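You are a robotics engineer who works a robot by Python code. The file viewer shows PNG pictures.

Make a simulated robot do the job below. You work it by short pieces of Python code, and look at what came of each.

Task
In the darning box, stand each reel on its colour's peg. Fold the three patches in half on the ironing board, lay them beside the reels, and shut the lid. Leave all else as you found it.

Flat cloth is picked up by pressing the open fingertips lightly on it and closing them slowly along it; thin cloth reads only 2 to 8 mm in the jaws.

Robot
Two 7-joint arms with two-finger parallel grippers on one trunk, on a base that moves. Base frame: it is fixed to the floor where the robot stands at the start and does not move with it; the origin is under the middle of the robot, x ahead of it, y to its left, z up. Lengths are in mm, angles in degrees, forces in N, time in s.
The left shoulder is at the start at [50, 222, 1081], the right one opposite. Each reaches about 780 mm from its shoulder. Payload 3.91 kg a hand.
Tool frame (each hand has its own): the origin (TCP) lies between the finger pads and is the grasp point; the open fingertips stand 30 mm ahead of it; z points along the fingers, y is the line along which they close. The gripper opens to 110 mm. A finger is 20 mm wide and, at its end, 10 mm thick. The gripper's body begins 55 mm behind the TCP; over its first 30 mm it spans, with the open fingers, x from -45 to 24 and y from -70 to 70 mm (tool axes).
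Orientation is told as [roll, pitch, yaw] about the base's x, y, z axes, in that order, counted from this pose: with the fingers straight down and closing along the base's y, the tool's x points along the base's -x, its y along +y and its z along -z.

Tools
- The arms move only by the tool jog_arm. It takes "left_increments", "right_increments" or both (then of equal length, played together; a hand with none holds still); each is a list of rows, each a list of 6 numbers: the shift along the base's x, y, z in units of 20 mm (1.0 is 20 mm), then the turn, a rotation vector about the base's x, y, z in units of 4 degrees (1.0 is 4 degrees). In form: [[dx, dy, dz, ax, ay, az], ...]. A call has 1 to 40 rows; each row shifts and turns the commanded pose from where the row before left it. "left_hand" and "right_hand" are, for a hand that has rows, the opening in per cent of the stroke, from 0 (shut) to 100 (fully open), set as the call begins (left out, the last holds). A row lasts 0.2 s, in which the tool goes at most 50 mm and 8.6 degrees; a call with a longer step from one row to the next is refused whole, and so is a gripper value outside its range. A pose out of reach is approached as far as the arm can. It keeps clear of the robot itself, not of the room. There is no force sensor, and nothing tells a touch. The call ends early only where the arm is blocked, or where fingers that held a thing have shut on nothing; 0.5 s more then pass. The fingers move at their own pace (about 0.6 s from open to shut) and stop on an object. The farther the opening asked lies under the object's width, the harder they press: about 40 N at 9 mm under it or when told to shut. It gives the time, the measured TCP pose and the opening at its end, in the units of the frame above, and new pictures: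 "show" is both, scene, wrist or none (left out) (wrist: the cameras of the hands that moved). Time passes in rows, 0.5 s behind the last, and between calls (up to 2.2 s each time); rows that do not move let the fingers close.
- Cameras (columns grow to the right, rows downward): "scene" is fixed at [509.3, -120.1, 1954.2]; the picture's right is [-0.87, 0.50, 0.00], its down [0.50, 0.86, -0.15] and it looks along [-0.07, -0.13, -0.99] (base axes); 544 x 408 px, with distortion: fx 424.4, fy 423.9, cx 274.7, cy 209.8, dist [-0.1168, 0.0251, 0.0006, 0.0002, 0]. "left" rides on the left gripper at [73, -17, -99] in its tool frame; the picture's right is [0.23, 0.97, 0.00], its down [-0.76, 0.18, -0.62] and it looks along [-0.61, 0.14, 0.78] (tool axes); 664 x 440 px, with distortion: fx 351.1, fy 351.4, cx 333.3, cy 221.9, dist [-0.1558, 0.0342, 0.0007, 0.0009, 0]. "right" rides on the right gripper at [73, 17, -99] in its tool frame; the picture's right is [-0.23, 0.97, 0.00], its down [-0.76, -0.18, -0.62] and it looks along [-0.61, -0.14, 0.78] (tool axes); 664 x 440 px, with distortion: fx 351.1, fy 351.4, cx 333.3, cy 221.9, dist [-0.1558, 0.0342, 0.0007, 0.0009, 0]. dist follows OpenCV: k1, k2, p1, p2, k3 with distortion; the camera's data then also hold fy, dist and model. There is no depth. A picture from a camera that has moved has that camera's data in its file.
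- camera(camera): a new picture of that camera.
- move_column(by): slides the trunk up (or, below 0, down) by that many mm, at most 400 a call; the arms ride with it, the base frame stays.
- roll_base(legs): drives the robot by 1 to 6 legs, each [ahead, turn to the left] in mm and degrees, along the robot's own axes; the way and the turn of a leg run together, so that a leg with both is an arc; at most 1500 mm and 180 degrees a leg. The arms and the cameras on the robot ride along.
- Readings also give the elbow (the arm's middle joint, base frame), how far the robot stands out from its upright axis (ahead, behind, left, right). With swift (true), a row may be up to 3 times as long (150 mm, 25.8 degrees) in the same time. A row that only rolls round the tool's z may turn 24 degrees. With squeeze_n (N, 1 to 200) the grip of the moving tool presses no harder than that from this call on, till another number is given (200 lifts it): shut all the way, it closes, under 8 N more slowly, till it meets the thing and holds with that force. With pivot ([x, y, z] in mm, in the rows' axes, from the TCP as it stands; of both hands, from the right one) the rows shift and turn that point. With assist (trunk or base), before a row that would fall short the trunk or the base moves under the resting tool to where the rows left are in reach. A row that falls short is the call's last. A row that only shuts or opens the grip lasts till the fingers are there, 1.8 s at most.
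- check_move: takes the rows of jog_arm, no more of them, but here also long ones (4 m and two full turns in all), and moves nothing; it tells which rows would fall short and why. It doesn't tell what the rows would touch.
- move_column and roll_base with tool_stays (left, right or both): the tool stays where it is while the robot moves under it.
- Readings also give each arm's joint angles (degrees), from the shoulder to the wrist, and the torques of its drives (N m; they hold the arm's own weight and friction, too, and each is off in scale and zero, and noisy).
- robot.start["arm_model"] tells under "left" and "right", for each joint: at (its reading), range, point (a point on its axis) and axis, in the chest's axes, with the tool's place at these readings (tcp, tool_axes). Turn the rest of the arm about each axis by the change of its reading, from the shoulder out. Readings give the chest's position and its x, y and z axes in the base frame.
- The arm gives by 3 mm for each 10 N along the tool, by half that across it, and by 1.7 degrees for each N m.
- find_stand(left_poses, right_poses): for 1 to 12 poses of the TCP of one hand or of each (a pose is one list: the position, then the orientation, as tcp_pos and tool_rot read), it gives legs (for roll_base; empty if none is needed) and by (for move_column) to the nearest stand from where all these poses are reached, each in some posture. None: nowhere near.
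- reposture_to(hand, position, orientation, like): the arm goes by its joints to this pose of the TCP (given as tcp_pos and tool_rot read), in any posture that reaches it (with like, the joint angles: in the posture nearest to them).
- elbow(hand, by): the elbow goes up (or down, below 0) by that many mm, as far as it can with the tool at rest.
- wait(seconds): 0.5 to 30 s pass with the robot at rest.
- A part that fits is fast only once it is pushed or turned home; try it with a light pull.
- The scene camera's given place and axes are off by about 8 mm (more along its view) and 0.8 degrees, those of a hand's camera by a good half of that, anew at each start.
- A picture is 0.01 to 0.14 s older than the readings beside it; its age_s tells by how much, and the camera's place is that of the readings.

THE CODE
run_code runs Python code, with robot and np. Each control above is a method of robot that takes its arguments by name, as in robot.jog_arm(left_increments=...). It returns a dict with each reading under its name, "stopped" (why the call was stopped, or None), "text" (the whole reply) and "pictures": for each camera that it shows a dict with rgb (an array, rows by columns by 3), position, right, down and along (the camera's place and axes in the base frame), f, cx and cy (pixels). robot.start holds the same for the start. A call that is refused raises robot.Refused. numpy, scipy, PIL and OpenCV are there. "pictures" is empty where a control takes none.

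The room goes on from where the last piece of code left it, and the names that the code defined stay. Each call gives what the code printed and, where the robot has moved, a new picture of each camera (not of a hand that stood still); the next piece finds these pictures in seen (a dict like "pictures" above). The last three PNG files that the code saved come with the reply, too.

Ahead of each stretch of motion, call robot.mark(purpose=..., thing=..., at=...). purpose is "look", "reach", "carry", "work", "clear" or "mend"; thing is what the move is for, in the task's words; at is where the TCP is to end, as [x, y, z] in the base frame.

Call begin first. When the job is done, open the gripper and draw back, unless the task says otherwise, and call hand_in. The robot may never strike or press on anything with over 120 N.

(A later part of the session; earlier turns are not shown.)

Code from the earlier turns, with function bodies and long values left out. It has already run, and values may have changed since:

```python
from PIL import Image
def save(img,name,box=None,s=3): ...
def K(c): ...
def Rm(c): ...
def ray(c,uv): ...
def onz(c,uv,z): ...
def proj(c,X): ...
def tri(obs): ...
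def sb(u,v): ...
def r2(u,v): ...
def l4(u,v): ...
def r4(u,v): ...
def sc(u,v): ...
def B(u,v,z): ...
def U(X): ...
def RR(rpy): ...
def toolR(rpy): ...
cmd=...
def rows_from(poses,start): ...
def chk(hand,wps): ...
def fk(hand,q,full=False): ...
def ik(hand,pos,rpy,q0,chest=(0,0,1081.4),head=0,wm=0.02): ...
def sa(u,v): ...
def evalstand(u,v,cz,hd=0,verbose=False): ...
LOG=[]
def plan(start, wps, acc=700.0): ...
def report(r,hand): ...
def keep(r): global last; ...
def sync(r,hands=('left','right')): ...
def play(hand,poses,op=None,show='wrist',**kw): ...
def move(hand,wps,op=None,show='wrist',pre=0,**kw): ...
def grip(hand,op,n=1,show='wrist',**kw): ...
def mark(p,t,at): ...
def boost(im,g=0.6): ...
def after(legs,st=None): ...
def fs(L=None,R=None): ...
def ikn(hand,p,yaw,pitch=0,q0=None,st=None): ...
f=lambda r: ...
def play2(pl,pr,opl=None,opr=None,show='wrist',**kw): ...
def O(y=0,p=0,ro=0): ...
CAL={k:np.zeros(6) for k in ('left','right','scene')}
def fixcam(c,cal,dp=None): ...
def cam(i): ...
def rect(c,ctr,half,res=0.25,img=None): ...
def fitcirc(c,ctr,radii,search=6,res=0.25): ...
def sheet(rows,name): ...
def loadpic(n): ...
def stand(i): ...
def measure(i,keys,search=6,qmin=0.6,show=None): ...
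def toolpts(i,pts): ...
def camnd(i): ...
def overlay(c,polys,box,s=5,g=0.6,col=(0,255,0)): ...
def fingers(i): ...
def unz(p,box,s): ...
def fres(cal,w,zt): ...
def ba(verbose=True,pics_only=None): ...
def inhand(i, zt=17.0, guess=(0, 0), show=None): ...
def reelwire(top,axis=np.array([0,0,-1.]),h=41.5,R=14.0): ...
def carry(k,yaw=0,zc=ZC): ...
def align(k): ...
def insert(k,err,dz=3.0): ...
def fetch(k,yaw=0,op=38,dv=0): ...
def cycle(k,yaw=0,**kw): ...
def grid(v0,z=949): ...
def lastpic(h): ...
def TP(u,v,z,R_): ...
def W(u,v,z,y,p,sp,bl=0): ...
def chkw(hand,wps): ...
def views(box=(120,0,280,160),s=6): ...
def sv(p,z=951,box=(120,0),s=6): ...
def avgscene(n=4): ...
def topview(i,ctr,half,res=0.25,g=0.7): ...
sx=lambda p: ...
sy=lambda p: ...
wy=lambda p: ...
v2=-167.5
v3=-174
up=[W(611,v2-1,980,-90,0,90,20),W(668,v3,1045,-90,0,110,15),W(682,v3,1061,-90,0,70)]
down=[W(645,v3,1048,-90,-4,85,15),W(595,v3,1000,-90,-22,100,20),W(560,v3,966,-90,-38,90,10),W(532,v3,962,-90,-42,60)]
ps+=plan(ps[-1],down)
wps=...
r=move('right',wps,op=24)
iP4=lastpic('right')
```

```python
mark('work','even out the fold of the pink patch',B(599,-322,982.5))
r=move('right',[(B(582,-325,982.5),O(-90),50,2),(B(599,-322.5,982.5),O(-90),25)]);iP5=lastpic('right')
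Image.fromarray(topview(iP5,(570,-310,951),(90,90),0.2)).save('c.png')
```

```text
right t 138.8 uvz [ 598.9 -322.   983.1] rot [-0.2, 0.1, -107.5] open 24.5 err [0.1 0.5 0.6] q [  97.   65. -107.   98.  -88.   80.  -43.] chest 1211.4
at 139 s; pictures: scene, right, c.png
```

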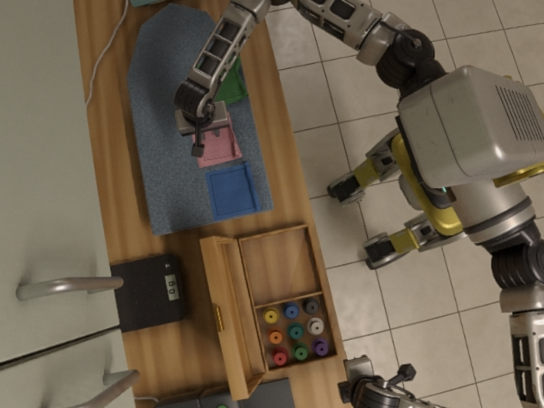

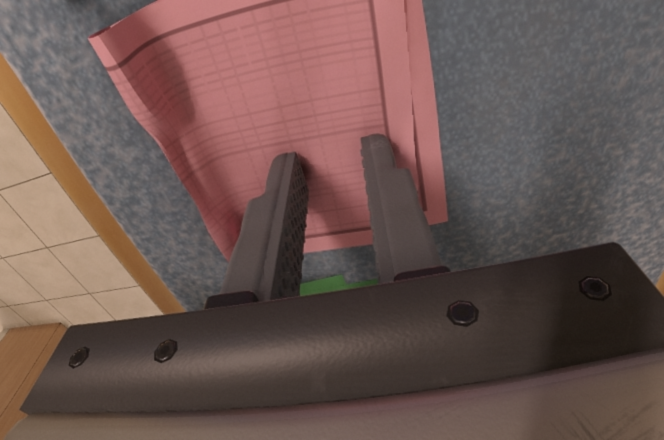

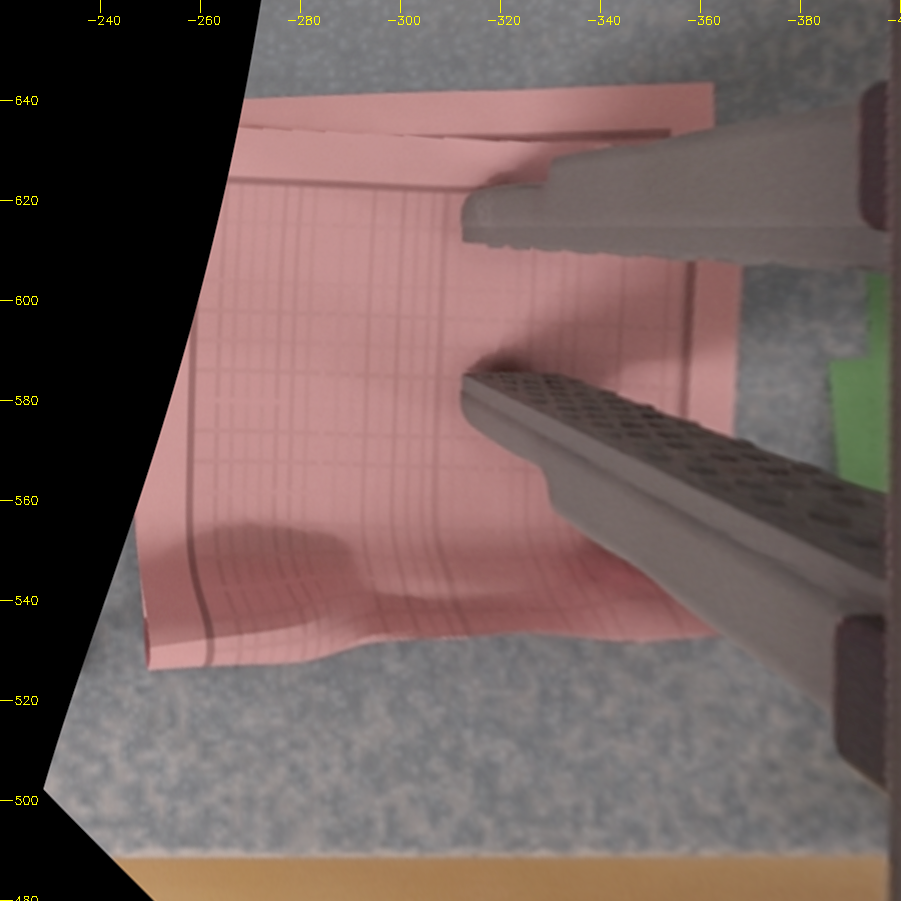

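```python
mark('reach','green patch',B(503,-453,1012))
wps=[(B(607,-322,983.2),O(-90),30,2),(B(609,-326,1020),O(-90),110,15),(B(505,-450,1030),O(-90),190,15),(B(503,-453,1012),O(-90),90)]
print(chkw('right',wps))
r=move('right',wps);iG2=lastpic('right')
save(boost(avgscene(),.7),'a.png',(170,100,290,240),8)
save(boost(LOG[iG2]['c']['rgb'],.7),'b.png',(150,0,610,320),3)
Image.fromarray(topview(iG2,(540,-450,965),(90,90),0.2)).save('c.png')
```

```text
every row is in reach
right t 141.0 uvz [ 503.1 -452.1 1011.3] rot [-0.1, 0.2, -107.4] open 24.5 err [ 0.4  0.8 -0.7] q [ 101.   96. -102.  114.  -91.   89.  -57.] chest 1211.4
at 141 s; pictures: scene, right, a.png, b.png, c.png
```

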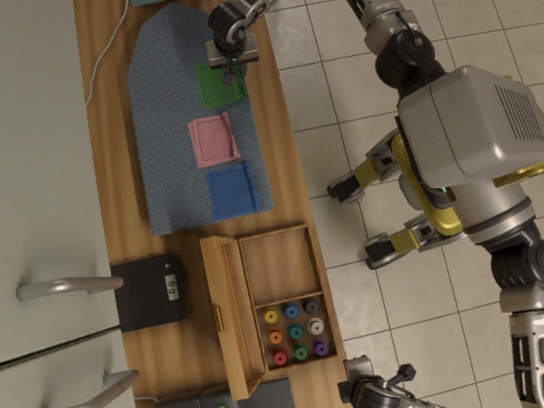

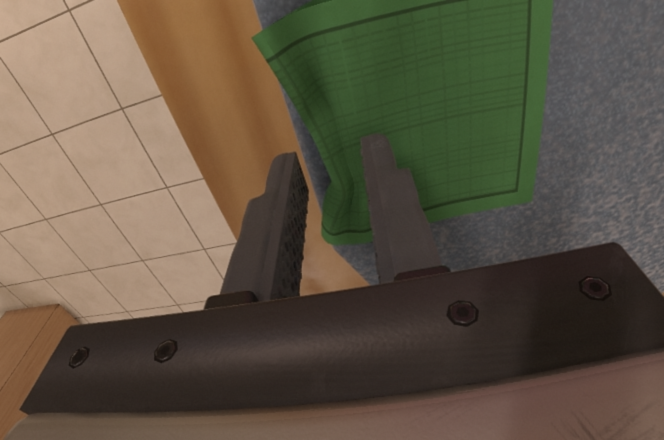

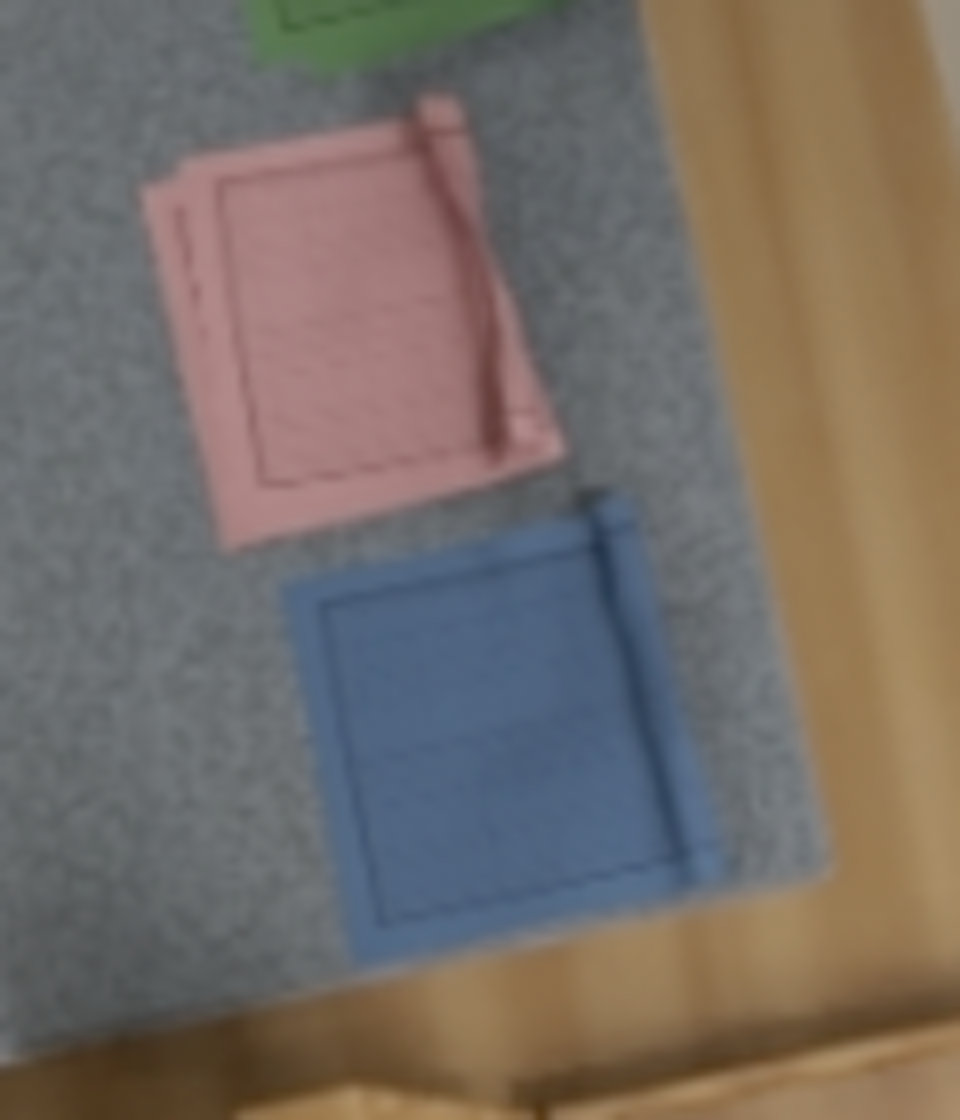

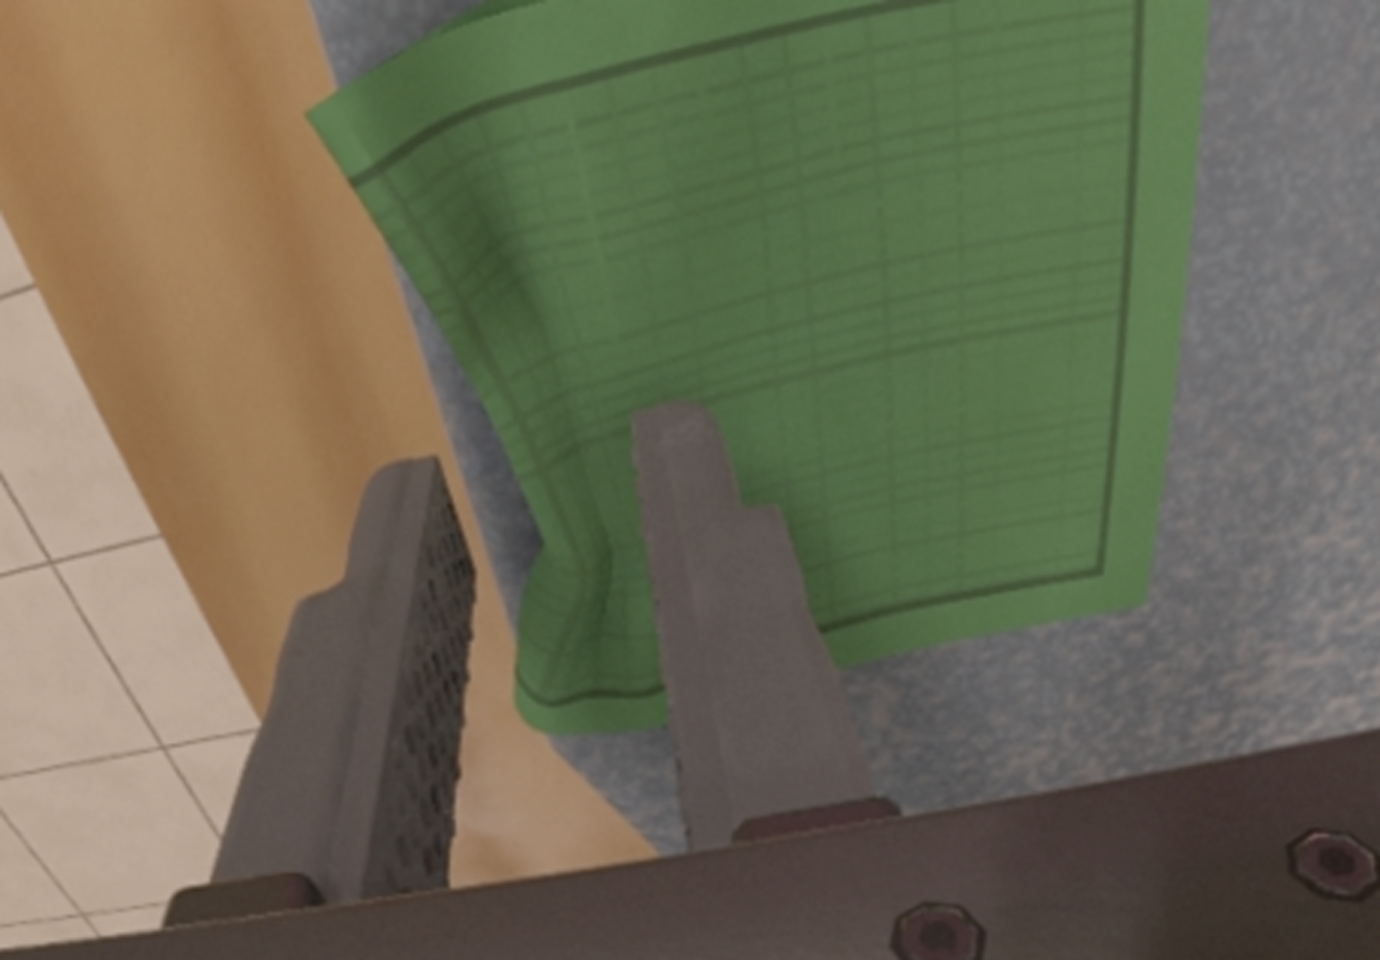

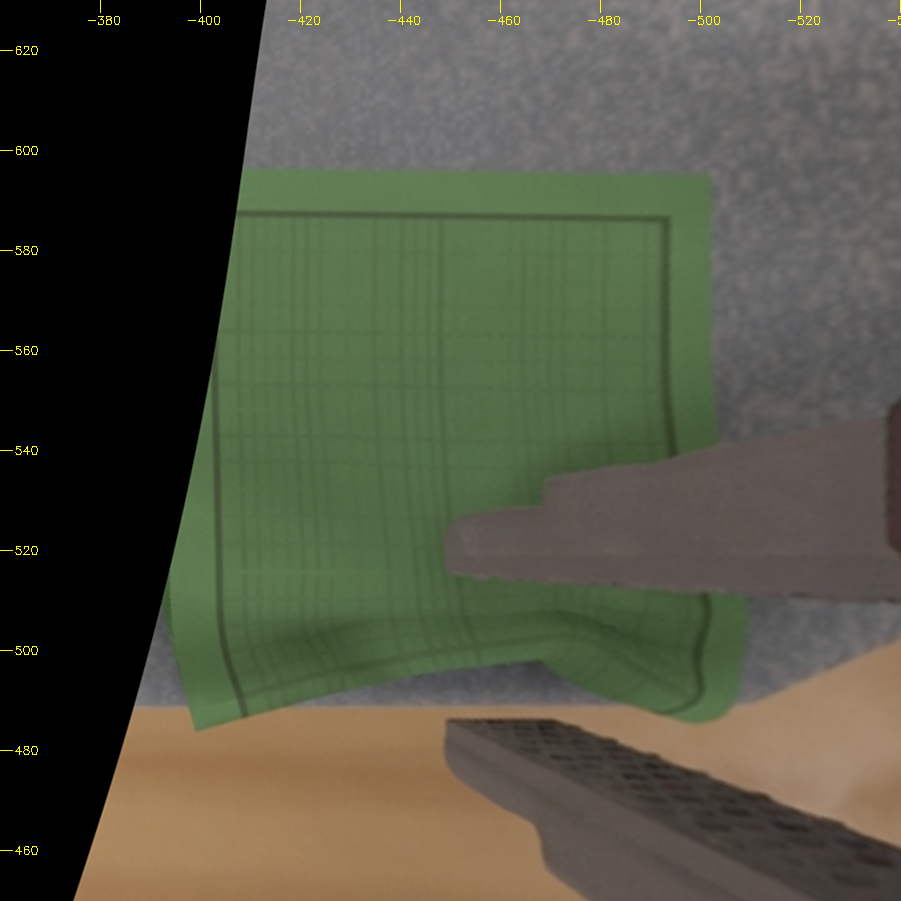

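```python
mark('reach','green patch',B(503,-453,989))
r=move('right',[(B(503,-453,989),O(-90),60)],show='none')
r=grip('right',0,squeeze_n=20);i=lastpic('right')
Image.fromarray(topview(i,(540,-450,951),(90,90),0.2)).save('c.png')
VB=26
wps=[W(506,-453,1000,-90,0,110,20),W(520,-450,1085,-90,0,150,30),W(430,-200,1090,-90,0,230,60),W(385,-60,1062,-90,0,200,30),W(385,VB,1030,-90,0,130)]
print(chkw('right',wps))
```

```text
right t 141.9 uvz [ 503.7 -452.5  988.7] rot [-0.2, 0.2, -107.5] open 24.5 err [ 0.9  0.3 -0.3] q [  98.   96. -104.  114.  -93.   85.  -57.] chest 1211.4  
right t 143.0 uvz [ 503.7 -452.5  988.6] rot [-0.2, 0.1, -107.5] open 1.8 err [ 0.9  0.3 -0.4] q [  98.   96. -104.  114.  -93.   85.  -57.] chest 1211.4  
every row is in reach
at 143 s; pictures: scene, right, c.png
```

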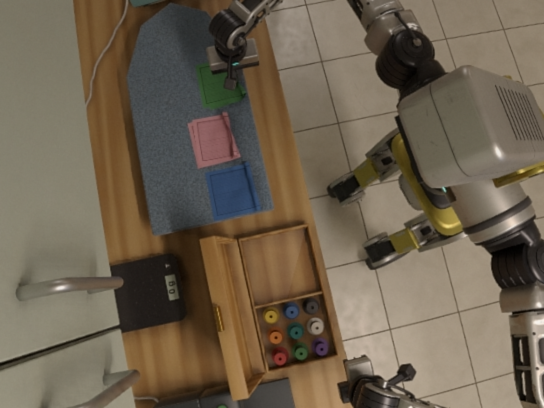

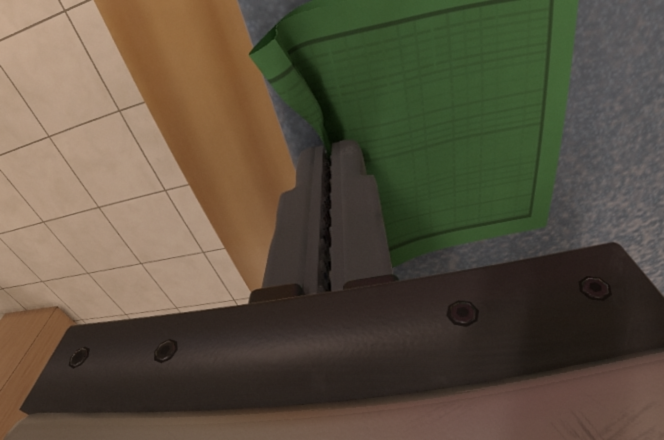

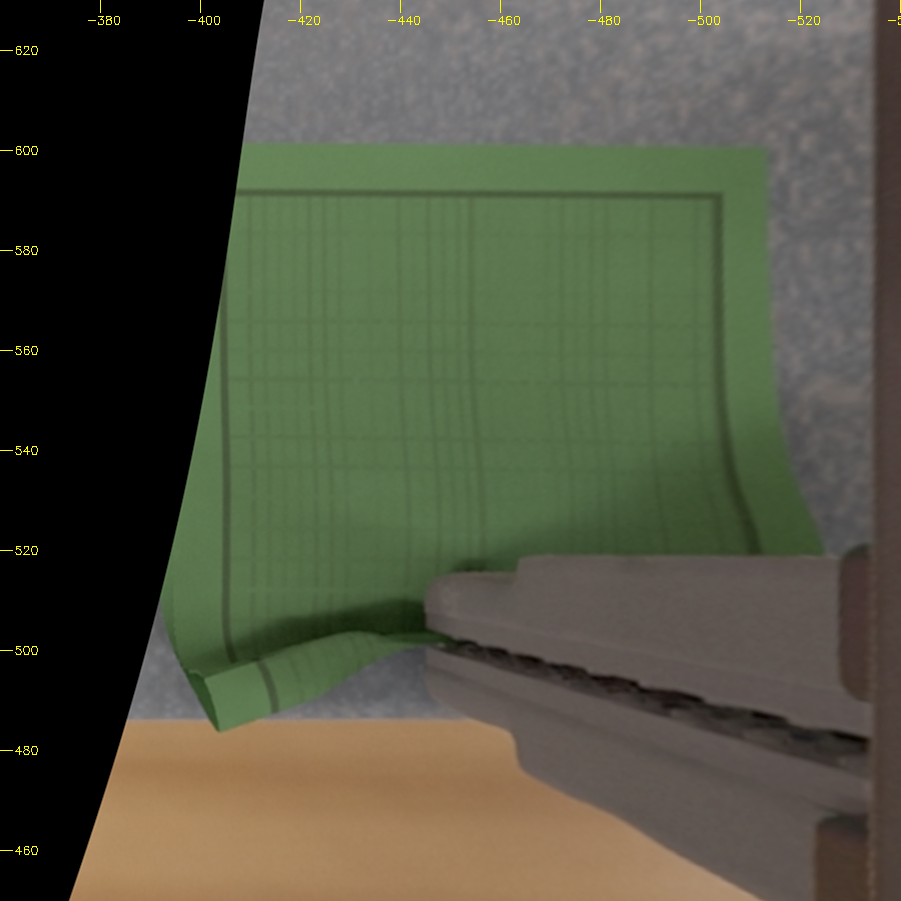

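```python
wps=[W(508,-453,1000,-90,0,110,20),W(520,-450,1082,-90,0,150,30),W(425,-220,1085,-90,0,230,60),W(380,-10,1050,-90,0,200,30),W(380,VB,1003,-90,0,110)]
print(chkw('right',wps));mark('carry','green patch into the darning box',TP(548,VB,897,O(-90,3)))
r=move('right',wps)
lc=robot.camera(camera='left')['pictures']['left'];save(boost(lc['rgb'],.7),'a.png',(0,0,332,300),3)
save(boost(avgscene(),.7),'b.png',(230,200,380,350),6)
```

```text
every row is in reach
right t 147.5 uvz [ 380.4   27.  1031.9] rot [-0.1, 0.1, -107.5] open 1.8 err [ 0.7  0.9 -1.1] q [ 103.    7. -100.  107.  -80.   78.   23.] chest 1211.7
at 148 s; pictures: scene, right, a.png, b.png
```

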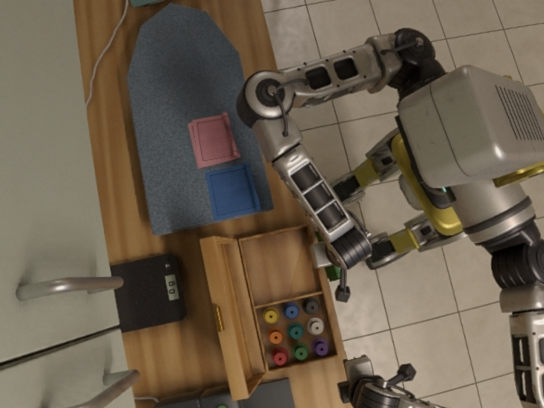

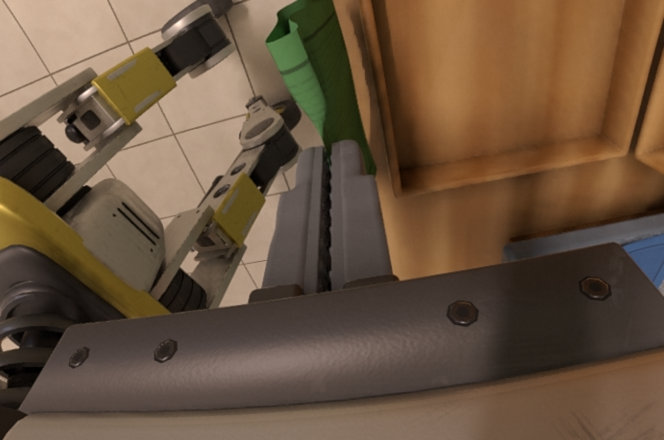

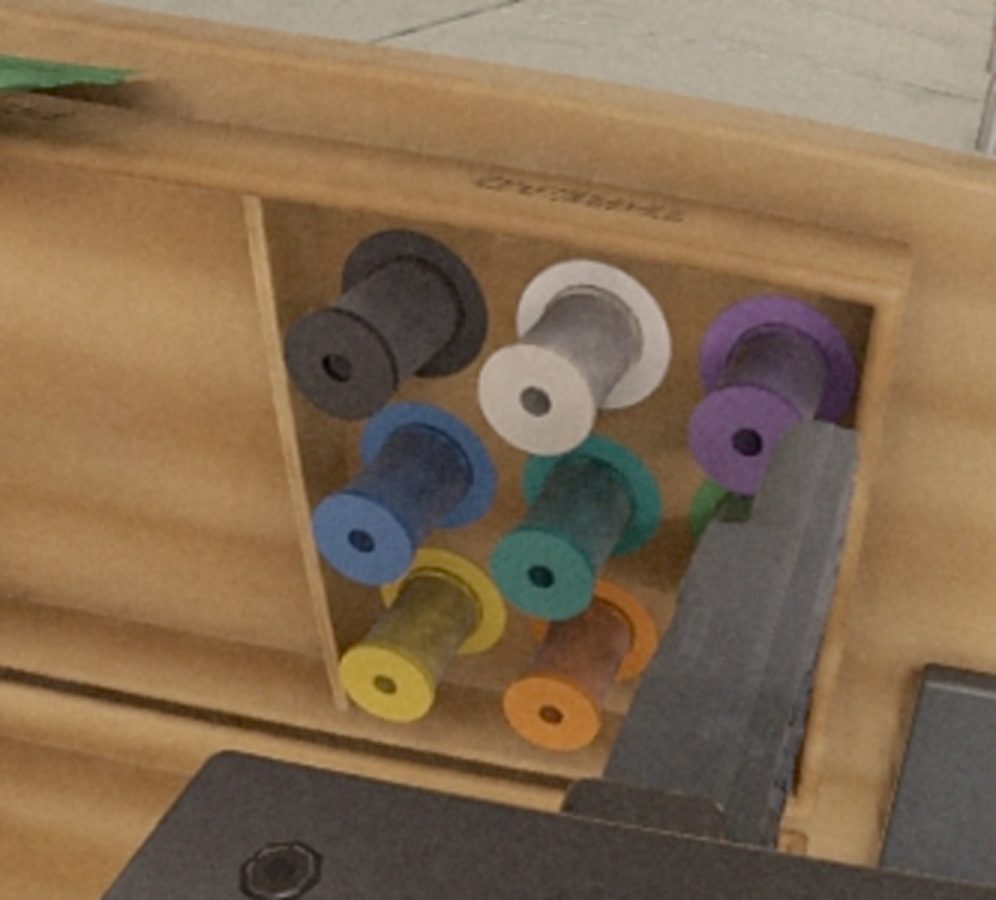

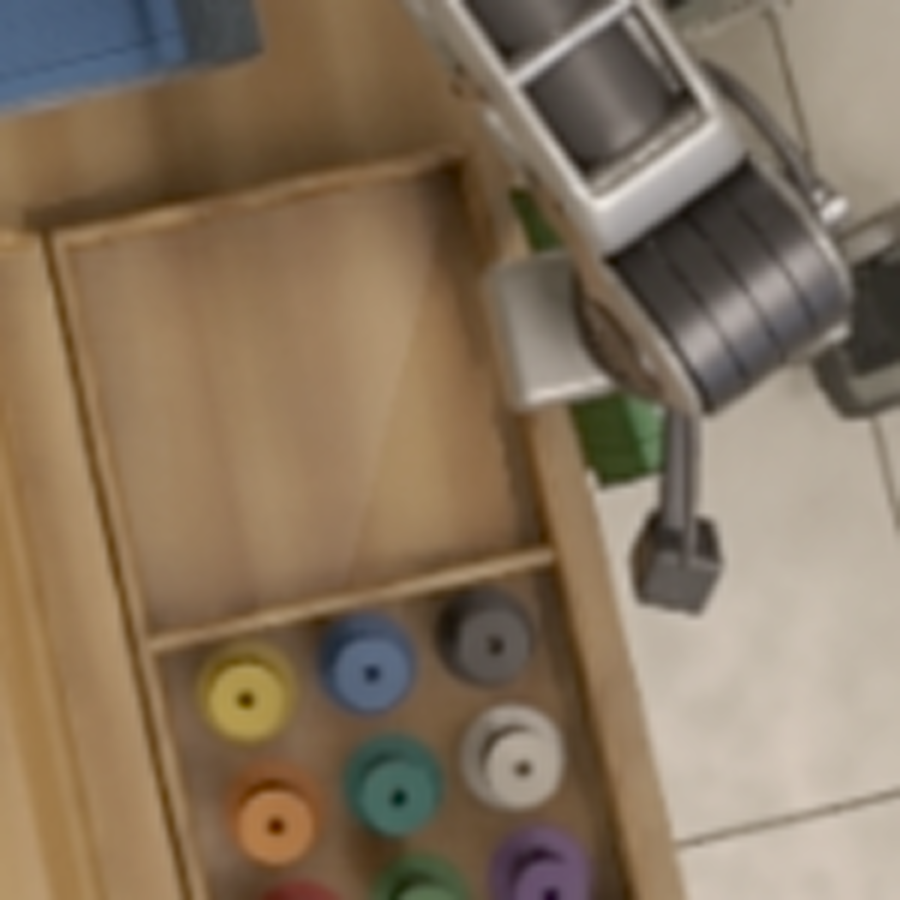

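```python
wps=[W(440,VB,988,-90,2,110,20),W(497,VB,938,-90,5,110,20),W(528,VB,902,-90,5,90,8),W(546,VB,896,-90,4,55)]
print(chkw('right',wps))
r=move('right',wps);i=lastpic('right')
lc=robot.camera(camera='left')['pictures']['left'];save(boost(lc['rgb'],.7),'a.png',(0,0,200,260),4)
save(boost(avgscene(),.7),'b.png',(210,200,360,350),6)
Image.fromarray(topview(i,(500,26,886),(100,100),0.22)).save('c.png')
```

```text
every row is in reach
right t 150.5 uvz [548.6  27.  925.3] rot [-4.0, 0.0, -107.4] open 1.8 err [ 0.8  0.8 -0.6] q [  87.    7. -106.   68.  -83.   75.  -14.] chest 1211.7
at 151 s; pictures: scene, right, a.png, b.png, c.png
```

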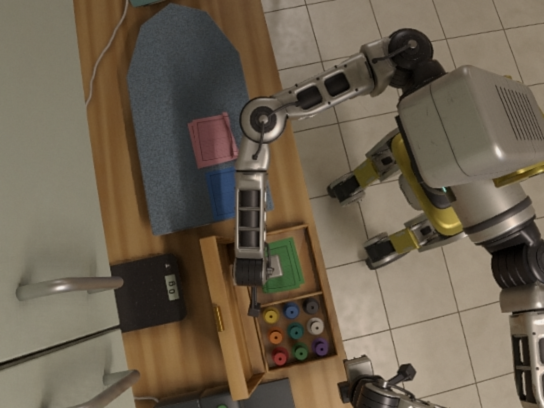

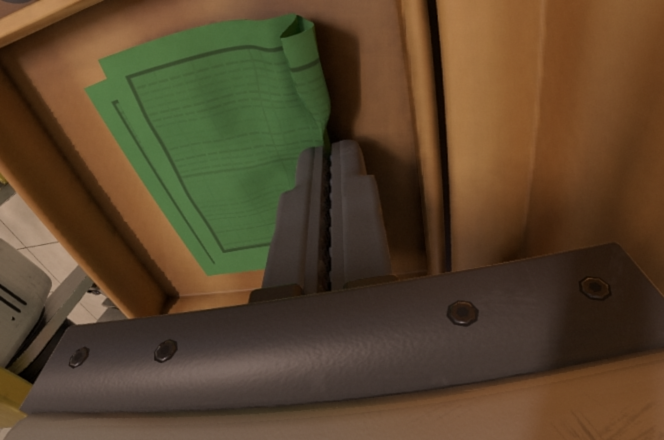

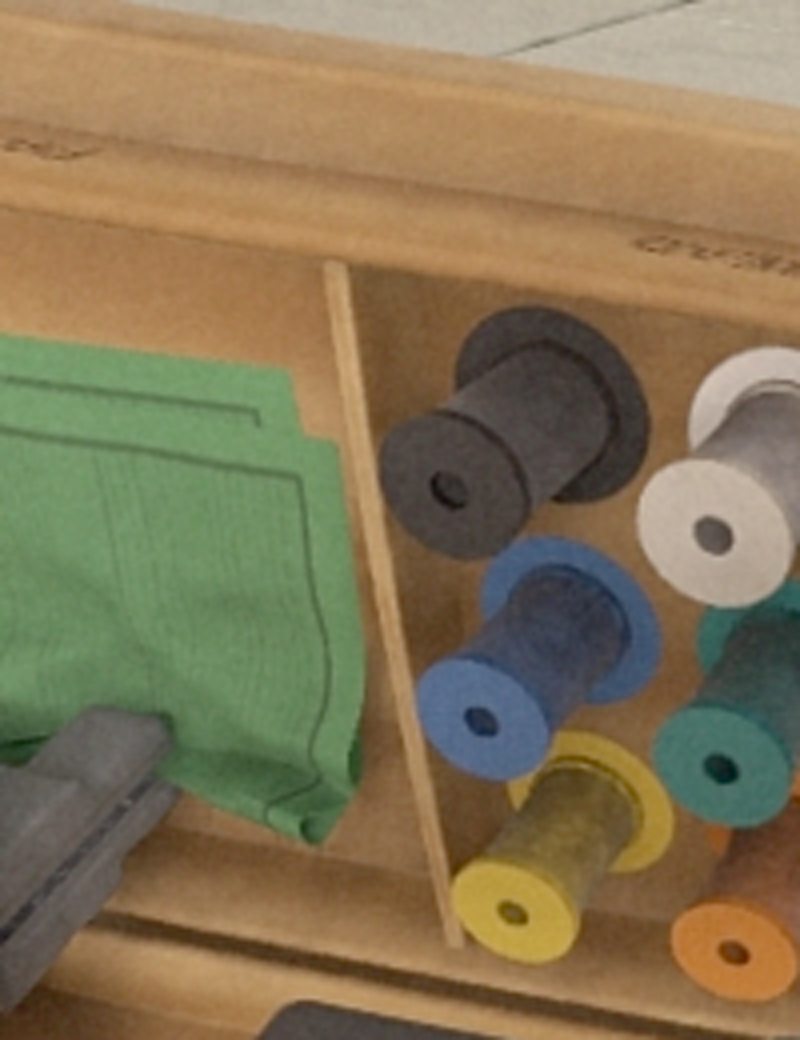

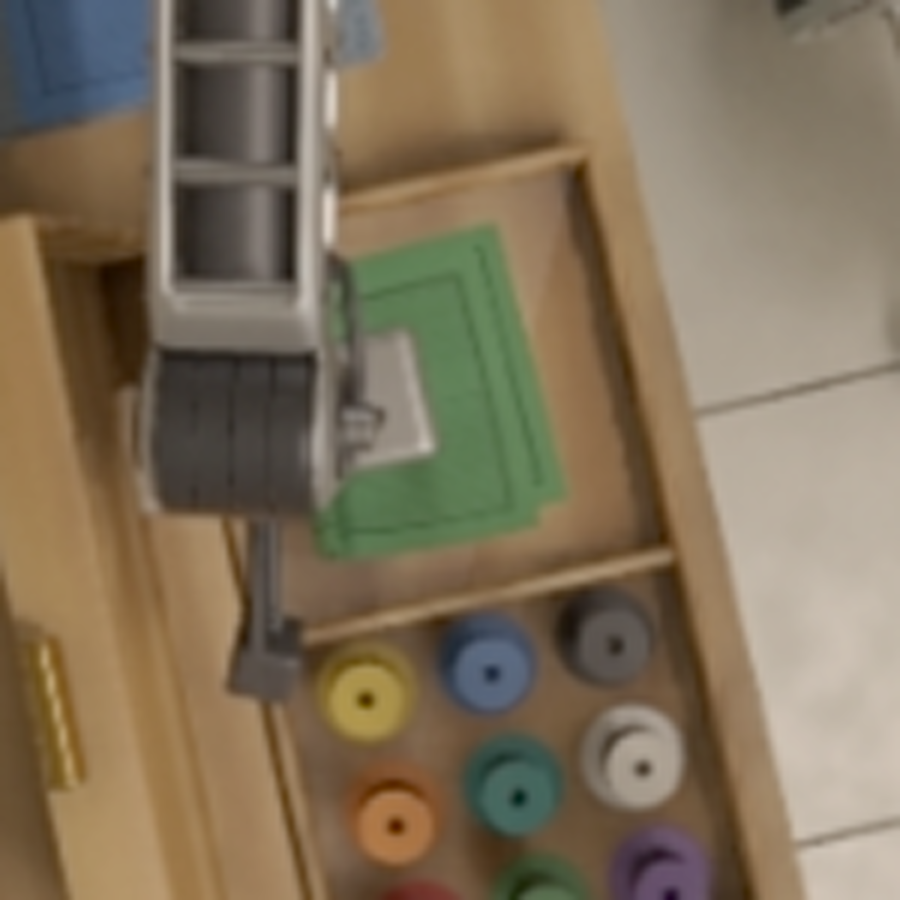

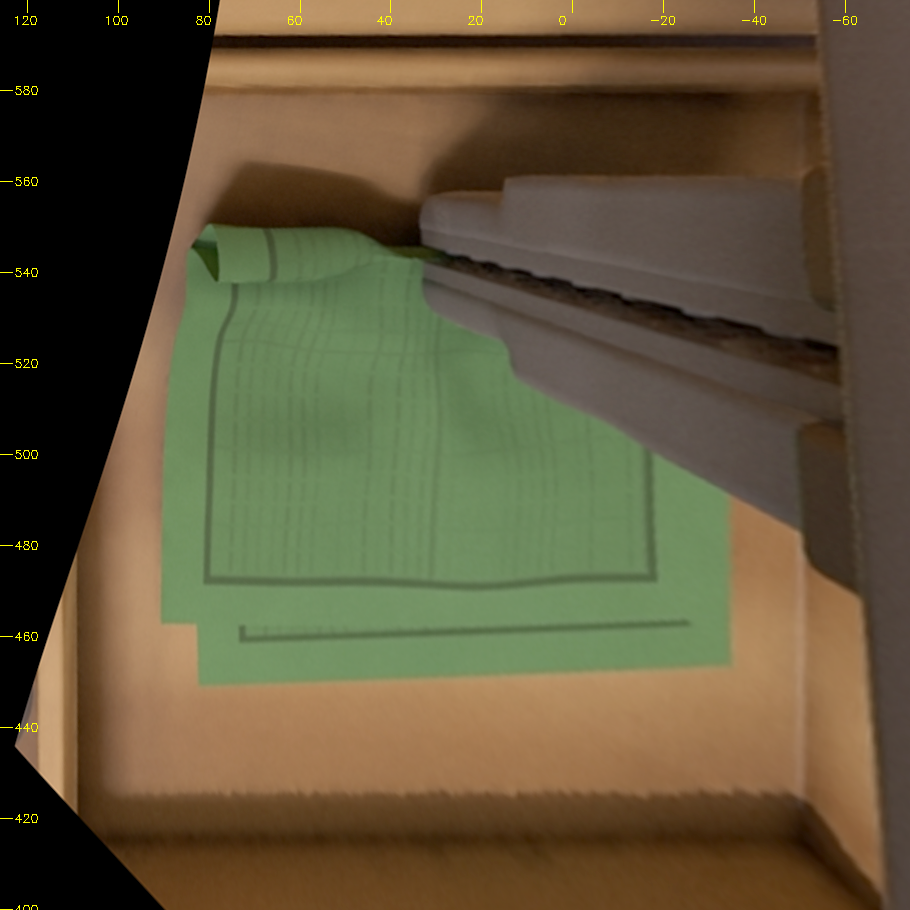

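```python
mark('clear','green patch',TP(520,VB,990,O(-90,-3)))
r=grip('right',20,show='none')
wps=[W(553,VB,905,-90,1,45,4),W(561,VB,925,-90,-6,55,6),W(548,VB,945,-90,-6,100,10),W(510,VB-5,1000,-90,-2,150,25),W(530,-150,1020,-90,0,220,40),W(541,-306,1005,-90,0,200,15),W(541,-307,985,-90,0,90)]
print(chkw('right',wps))
mark('reach','pink patch',wps[-1][0])
r=move('right',wps);i=lastpic('right')
lc=robot.camera(camera='left')['pictures']['left'];save(boost(lc['rgb'],.7),'a.png',(0,0,200,260),4)
save(boost(avgscene(),.7),'b.png',(210,200,360,350),6)
Image.fromarray(topview(i,(570,-308,962),(90,90),0.2)).save('c.png')
```

```text
right t 151.3 uvz [548.4  26.8 925.5] rot [-3.9, 0.0, -107.4] open 19.9 err [ 0.6  0.7 -0.4] q [  87.    7. -106.   69.  -83.   75.  -14.] chest 1211.7  
every row is in reach
right t 155.3 uvz [ 541.4 -306.7 1014.5] rot [-0.1, 0.0, -107.2] open 19.9 err [ 0.5  0.2 -0.5] q [ 104.   71. -108.  113.  -88.   84.  -33.] chest 1212.6
at 155 s; pictures: scene, right, a.png, b.png, c.png
```

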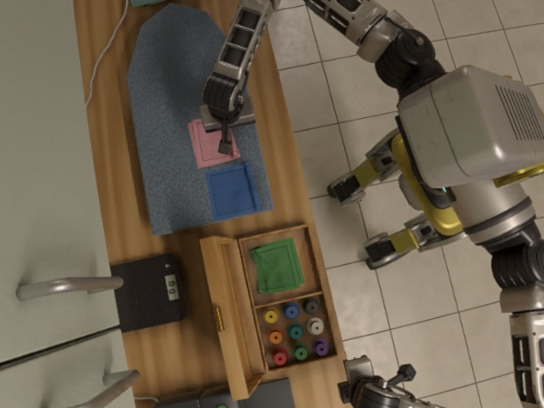

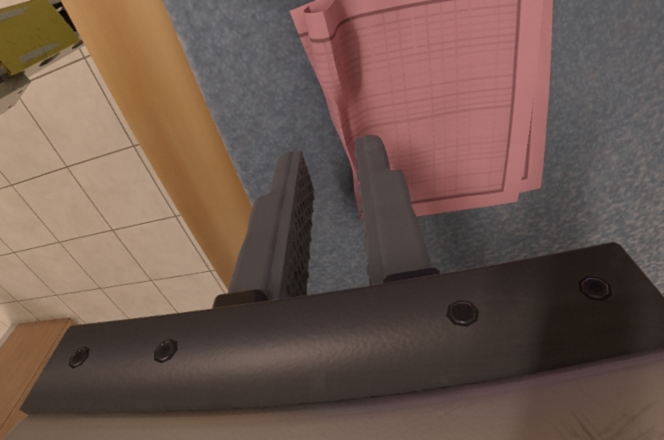

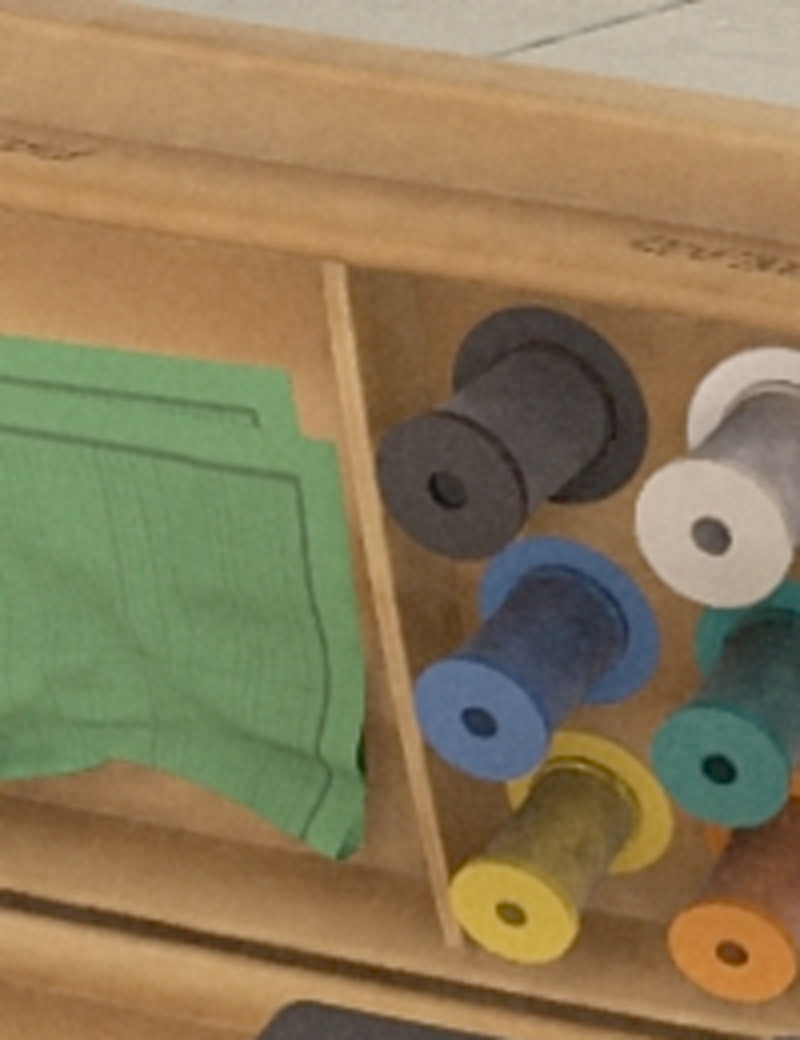

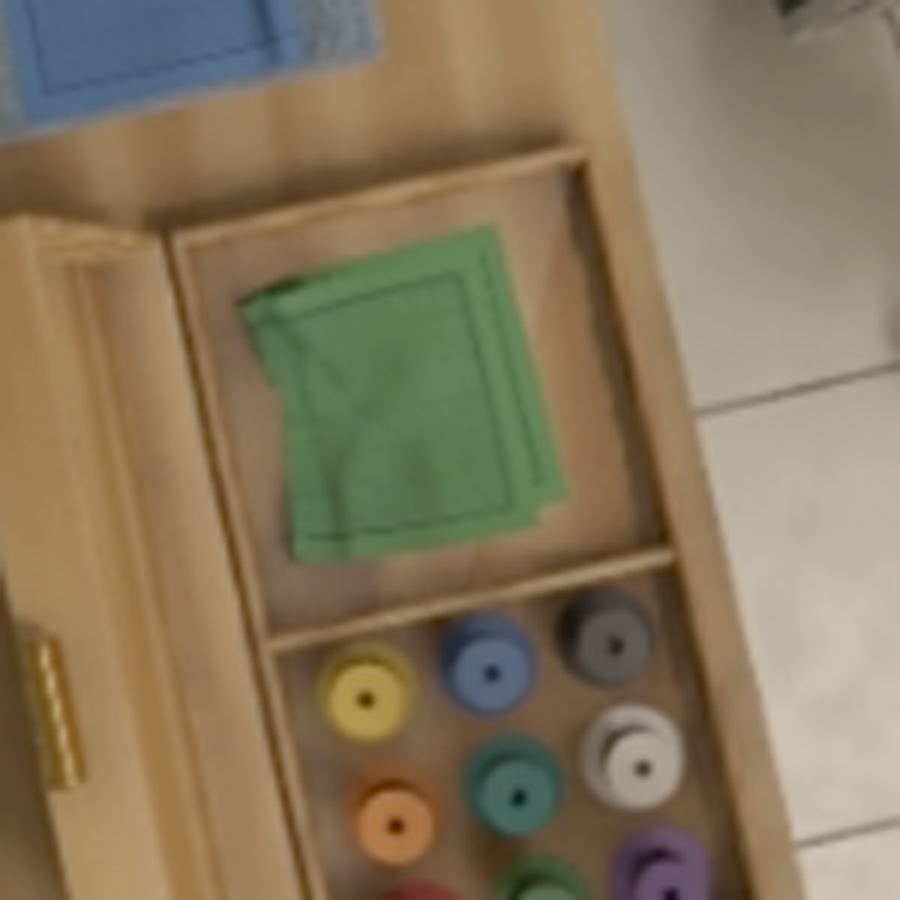

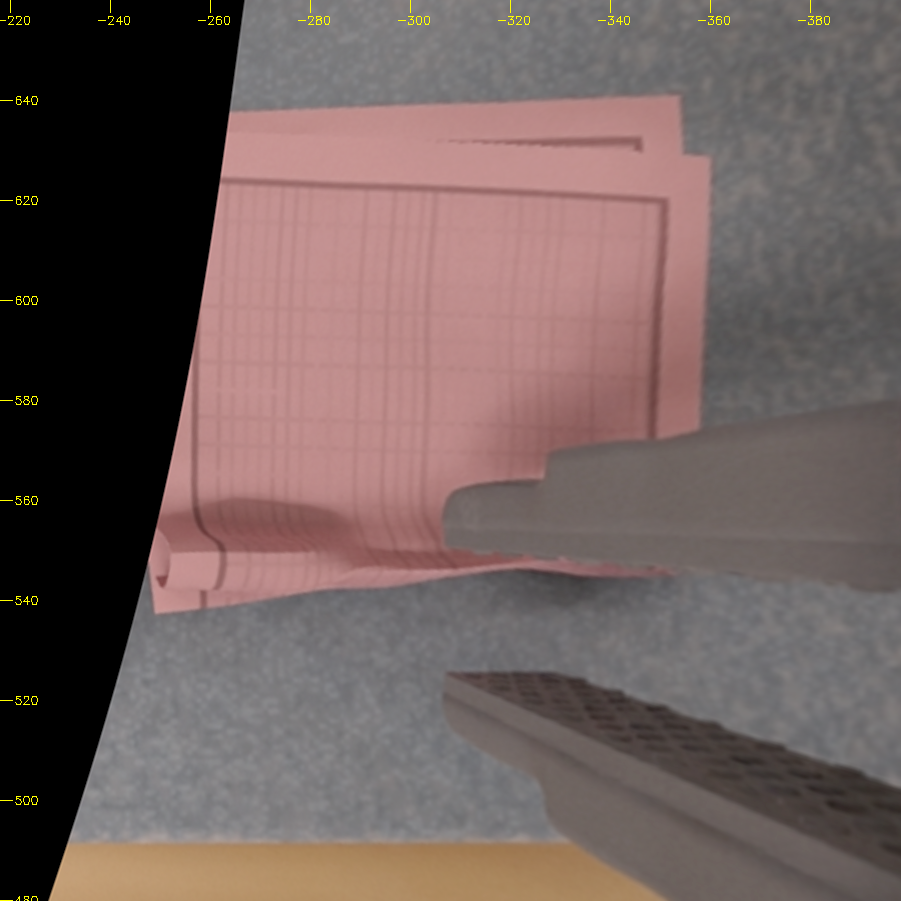

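```python
mark('reach','pink patch',B(548,-307.5,990))
r=move('right',[(B(548,-307.5,1007),O(-90),50,4),(B(548,-307.5,990),O(-90),55)],op=26,show='none')
r=grip('right',0,squeeze_n=20);i=lastpic('right')
Image.fromarray(topview(i,(570,-308,951),(90,90),0.2)).save('c.png')
assert 1<r['right_opening']<8
wps=[W(553,-307.5,1000,-90,0,110,20),W(560,-305,1080,-90,0,150,30),W(440,-190,1085,-90,0,230,60),W(380,-10,1045,-90,0,200,30),W(380,VB,998,-90,0,110)]
t_=chkw('right',wps);print(t_);assert t_.startswith('every')
mark('carry','pink patch into the darning box',TP(528,VB,901,O(-90,8)))
r=move('right',wps)
lc=robot.camera(camera='left')['pictures']['left'];save(boost(lc['rgb'],.7),'a.png',(0,0,200,260),4)
```

```text
right t 156.2 uvz [ 548.6 -306.9  989.4] rot [-0.1, 0.1, -107.2] open 25.9 err [ 0.7  0.5 -0.6] q [ 103.   69. -112.  111.  -89.   79.  -34.] chest 1211.8  
right t 157.6 uvz [ 548.7 -306.8  989.6] rot [-0.1, 0.1, -107.2] open 1.8 err [ 0.8  0.5 -0.4] q [ 103.   69. -112.  111.  -89.   79.  -34.] chest 1211.8  
every row is in reach
right t 161.3 uvz [ 381.    26.4 1027.3] rot [0.0, 0.1, -107.2] open 1.8 err [ 1.1  0.1 -0.7] q [ 106.    6. -104.  107.  -77.   74.   22.] chest 1212.7
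at 161 s; pictures: scene, right, c.png, a.png
```

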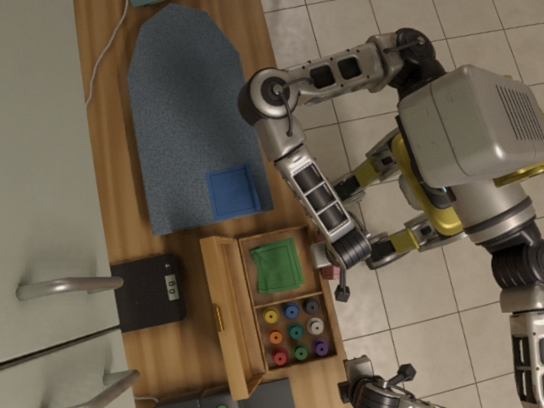

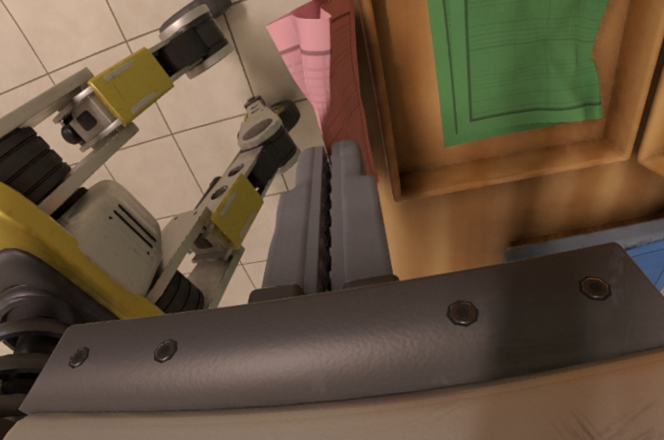

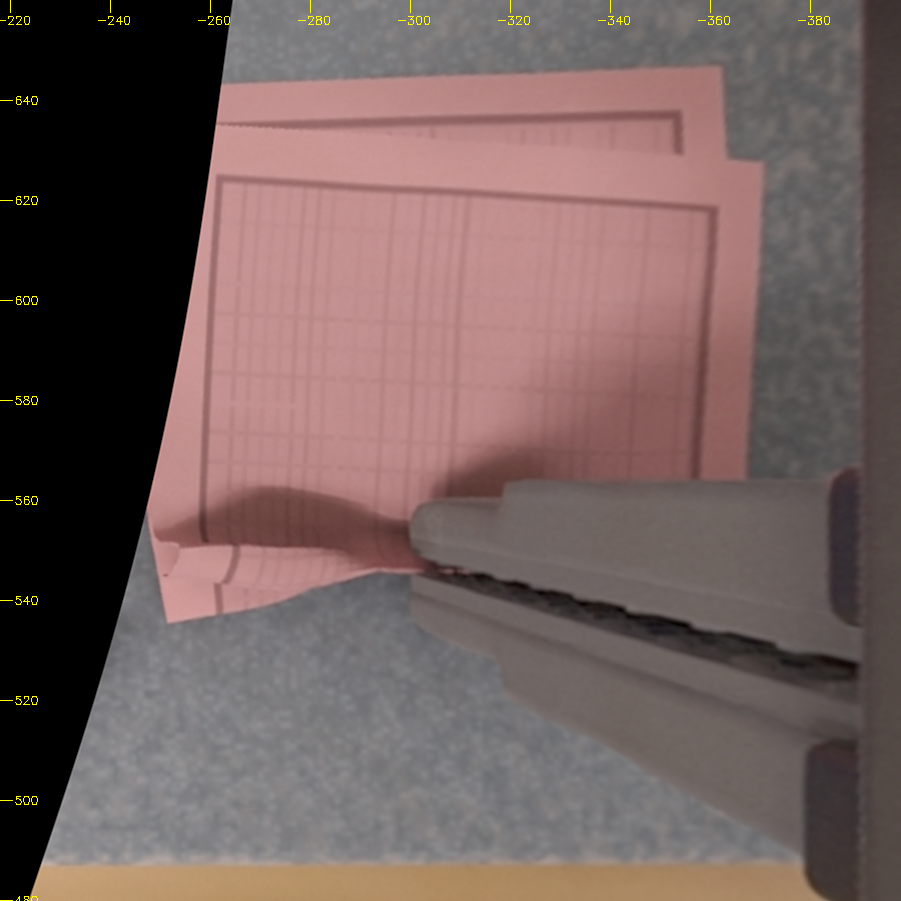

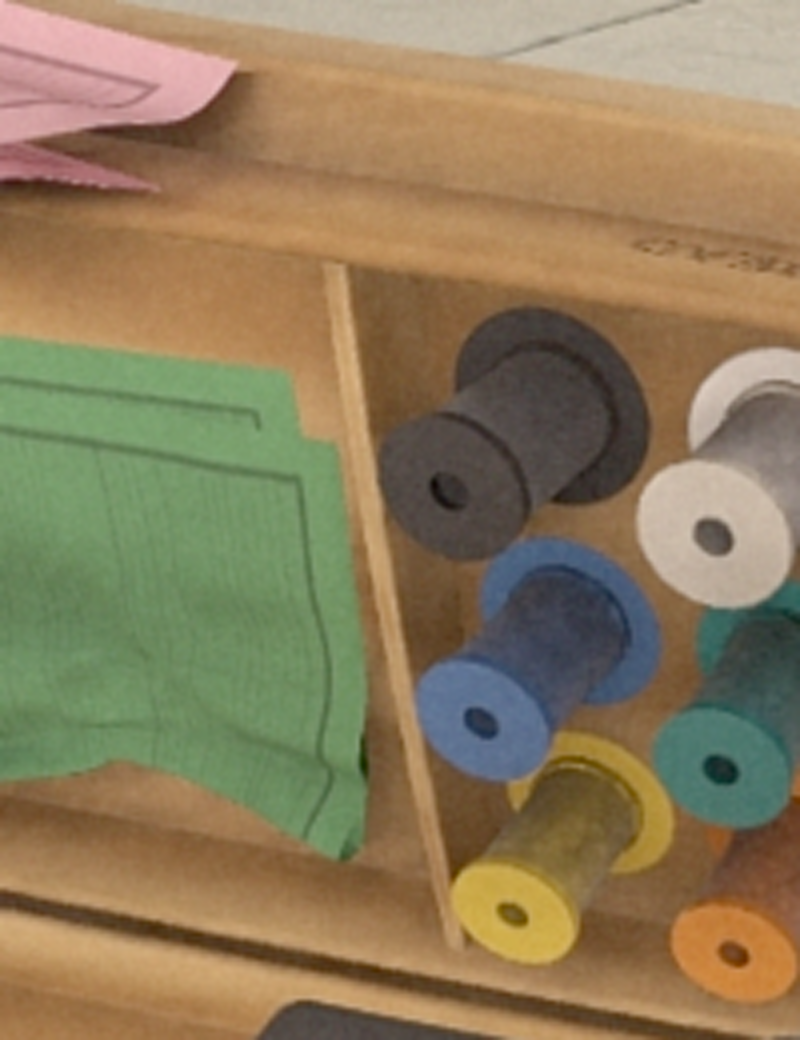

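```python
lcc=fixcam(lc,CAL['left']);i=lastpic('right')
for p in ((160,188),(236,62)):
    o,d=ray(lcc,unz(p,(0,0),4));o=U(o);d=U(d);print([(o+d*(vv-o[1])/d[1]).round().tolist() for vv in (70,80,90)])
save(boost(LOG[i]['c']['rgb'],.6),'a.png',(250,0,450,220),5)
save(boost(avgscene(),.7),'b.png',(290,220,370,310),10)
for p in ((353,5),(358,80),(372,170)):
    print([U(onz(camnd(i),p,z)).round().tolist() for z in (905,920)])
```

```text
[[411.0, 70.0, 894.0], [407.0, 80.0, 907.0], [403.0, 90.0, 919.0]]
[[393.0, 70.0, 867.0], [390.0, 80.0, 881.0], [387.0, 90.0, 894.0]]
[[403.0, 73.0, 905.0], [403.0, 75.0, 920.0]]
[[398.0, 31.0, 905.0], [398.0, 36.0, 920.0]]
[[395.0, -33.0, 905.0], [395.0, -24.0, 920.0]]
at 162 s; pictures: a.png, b.png
```

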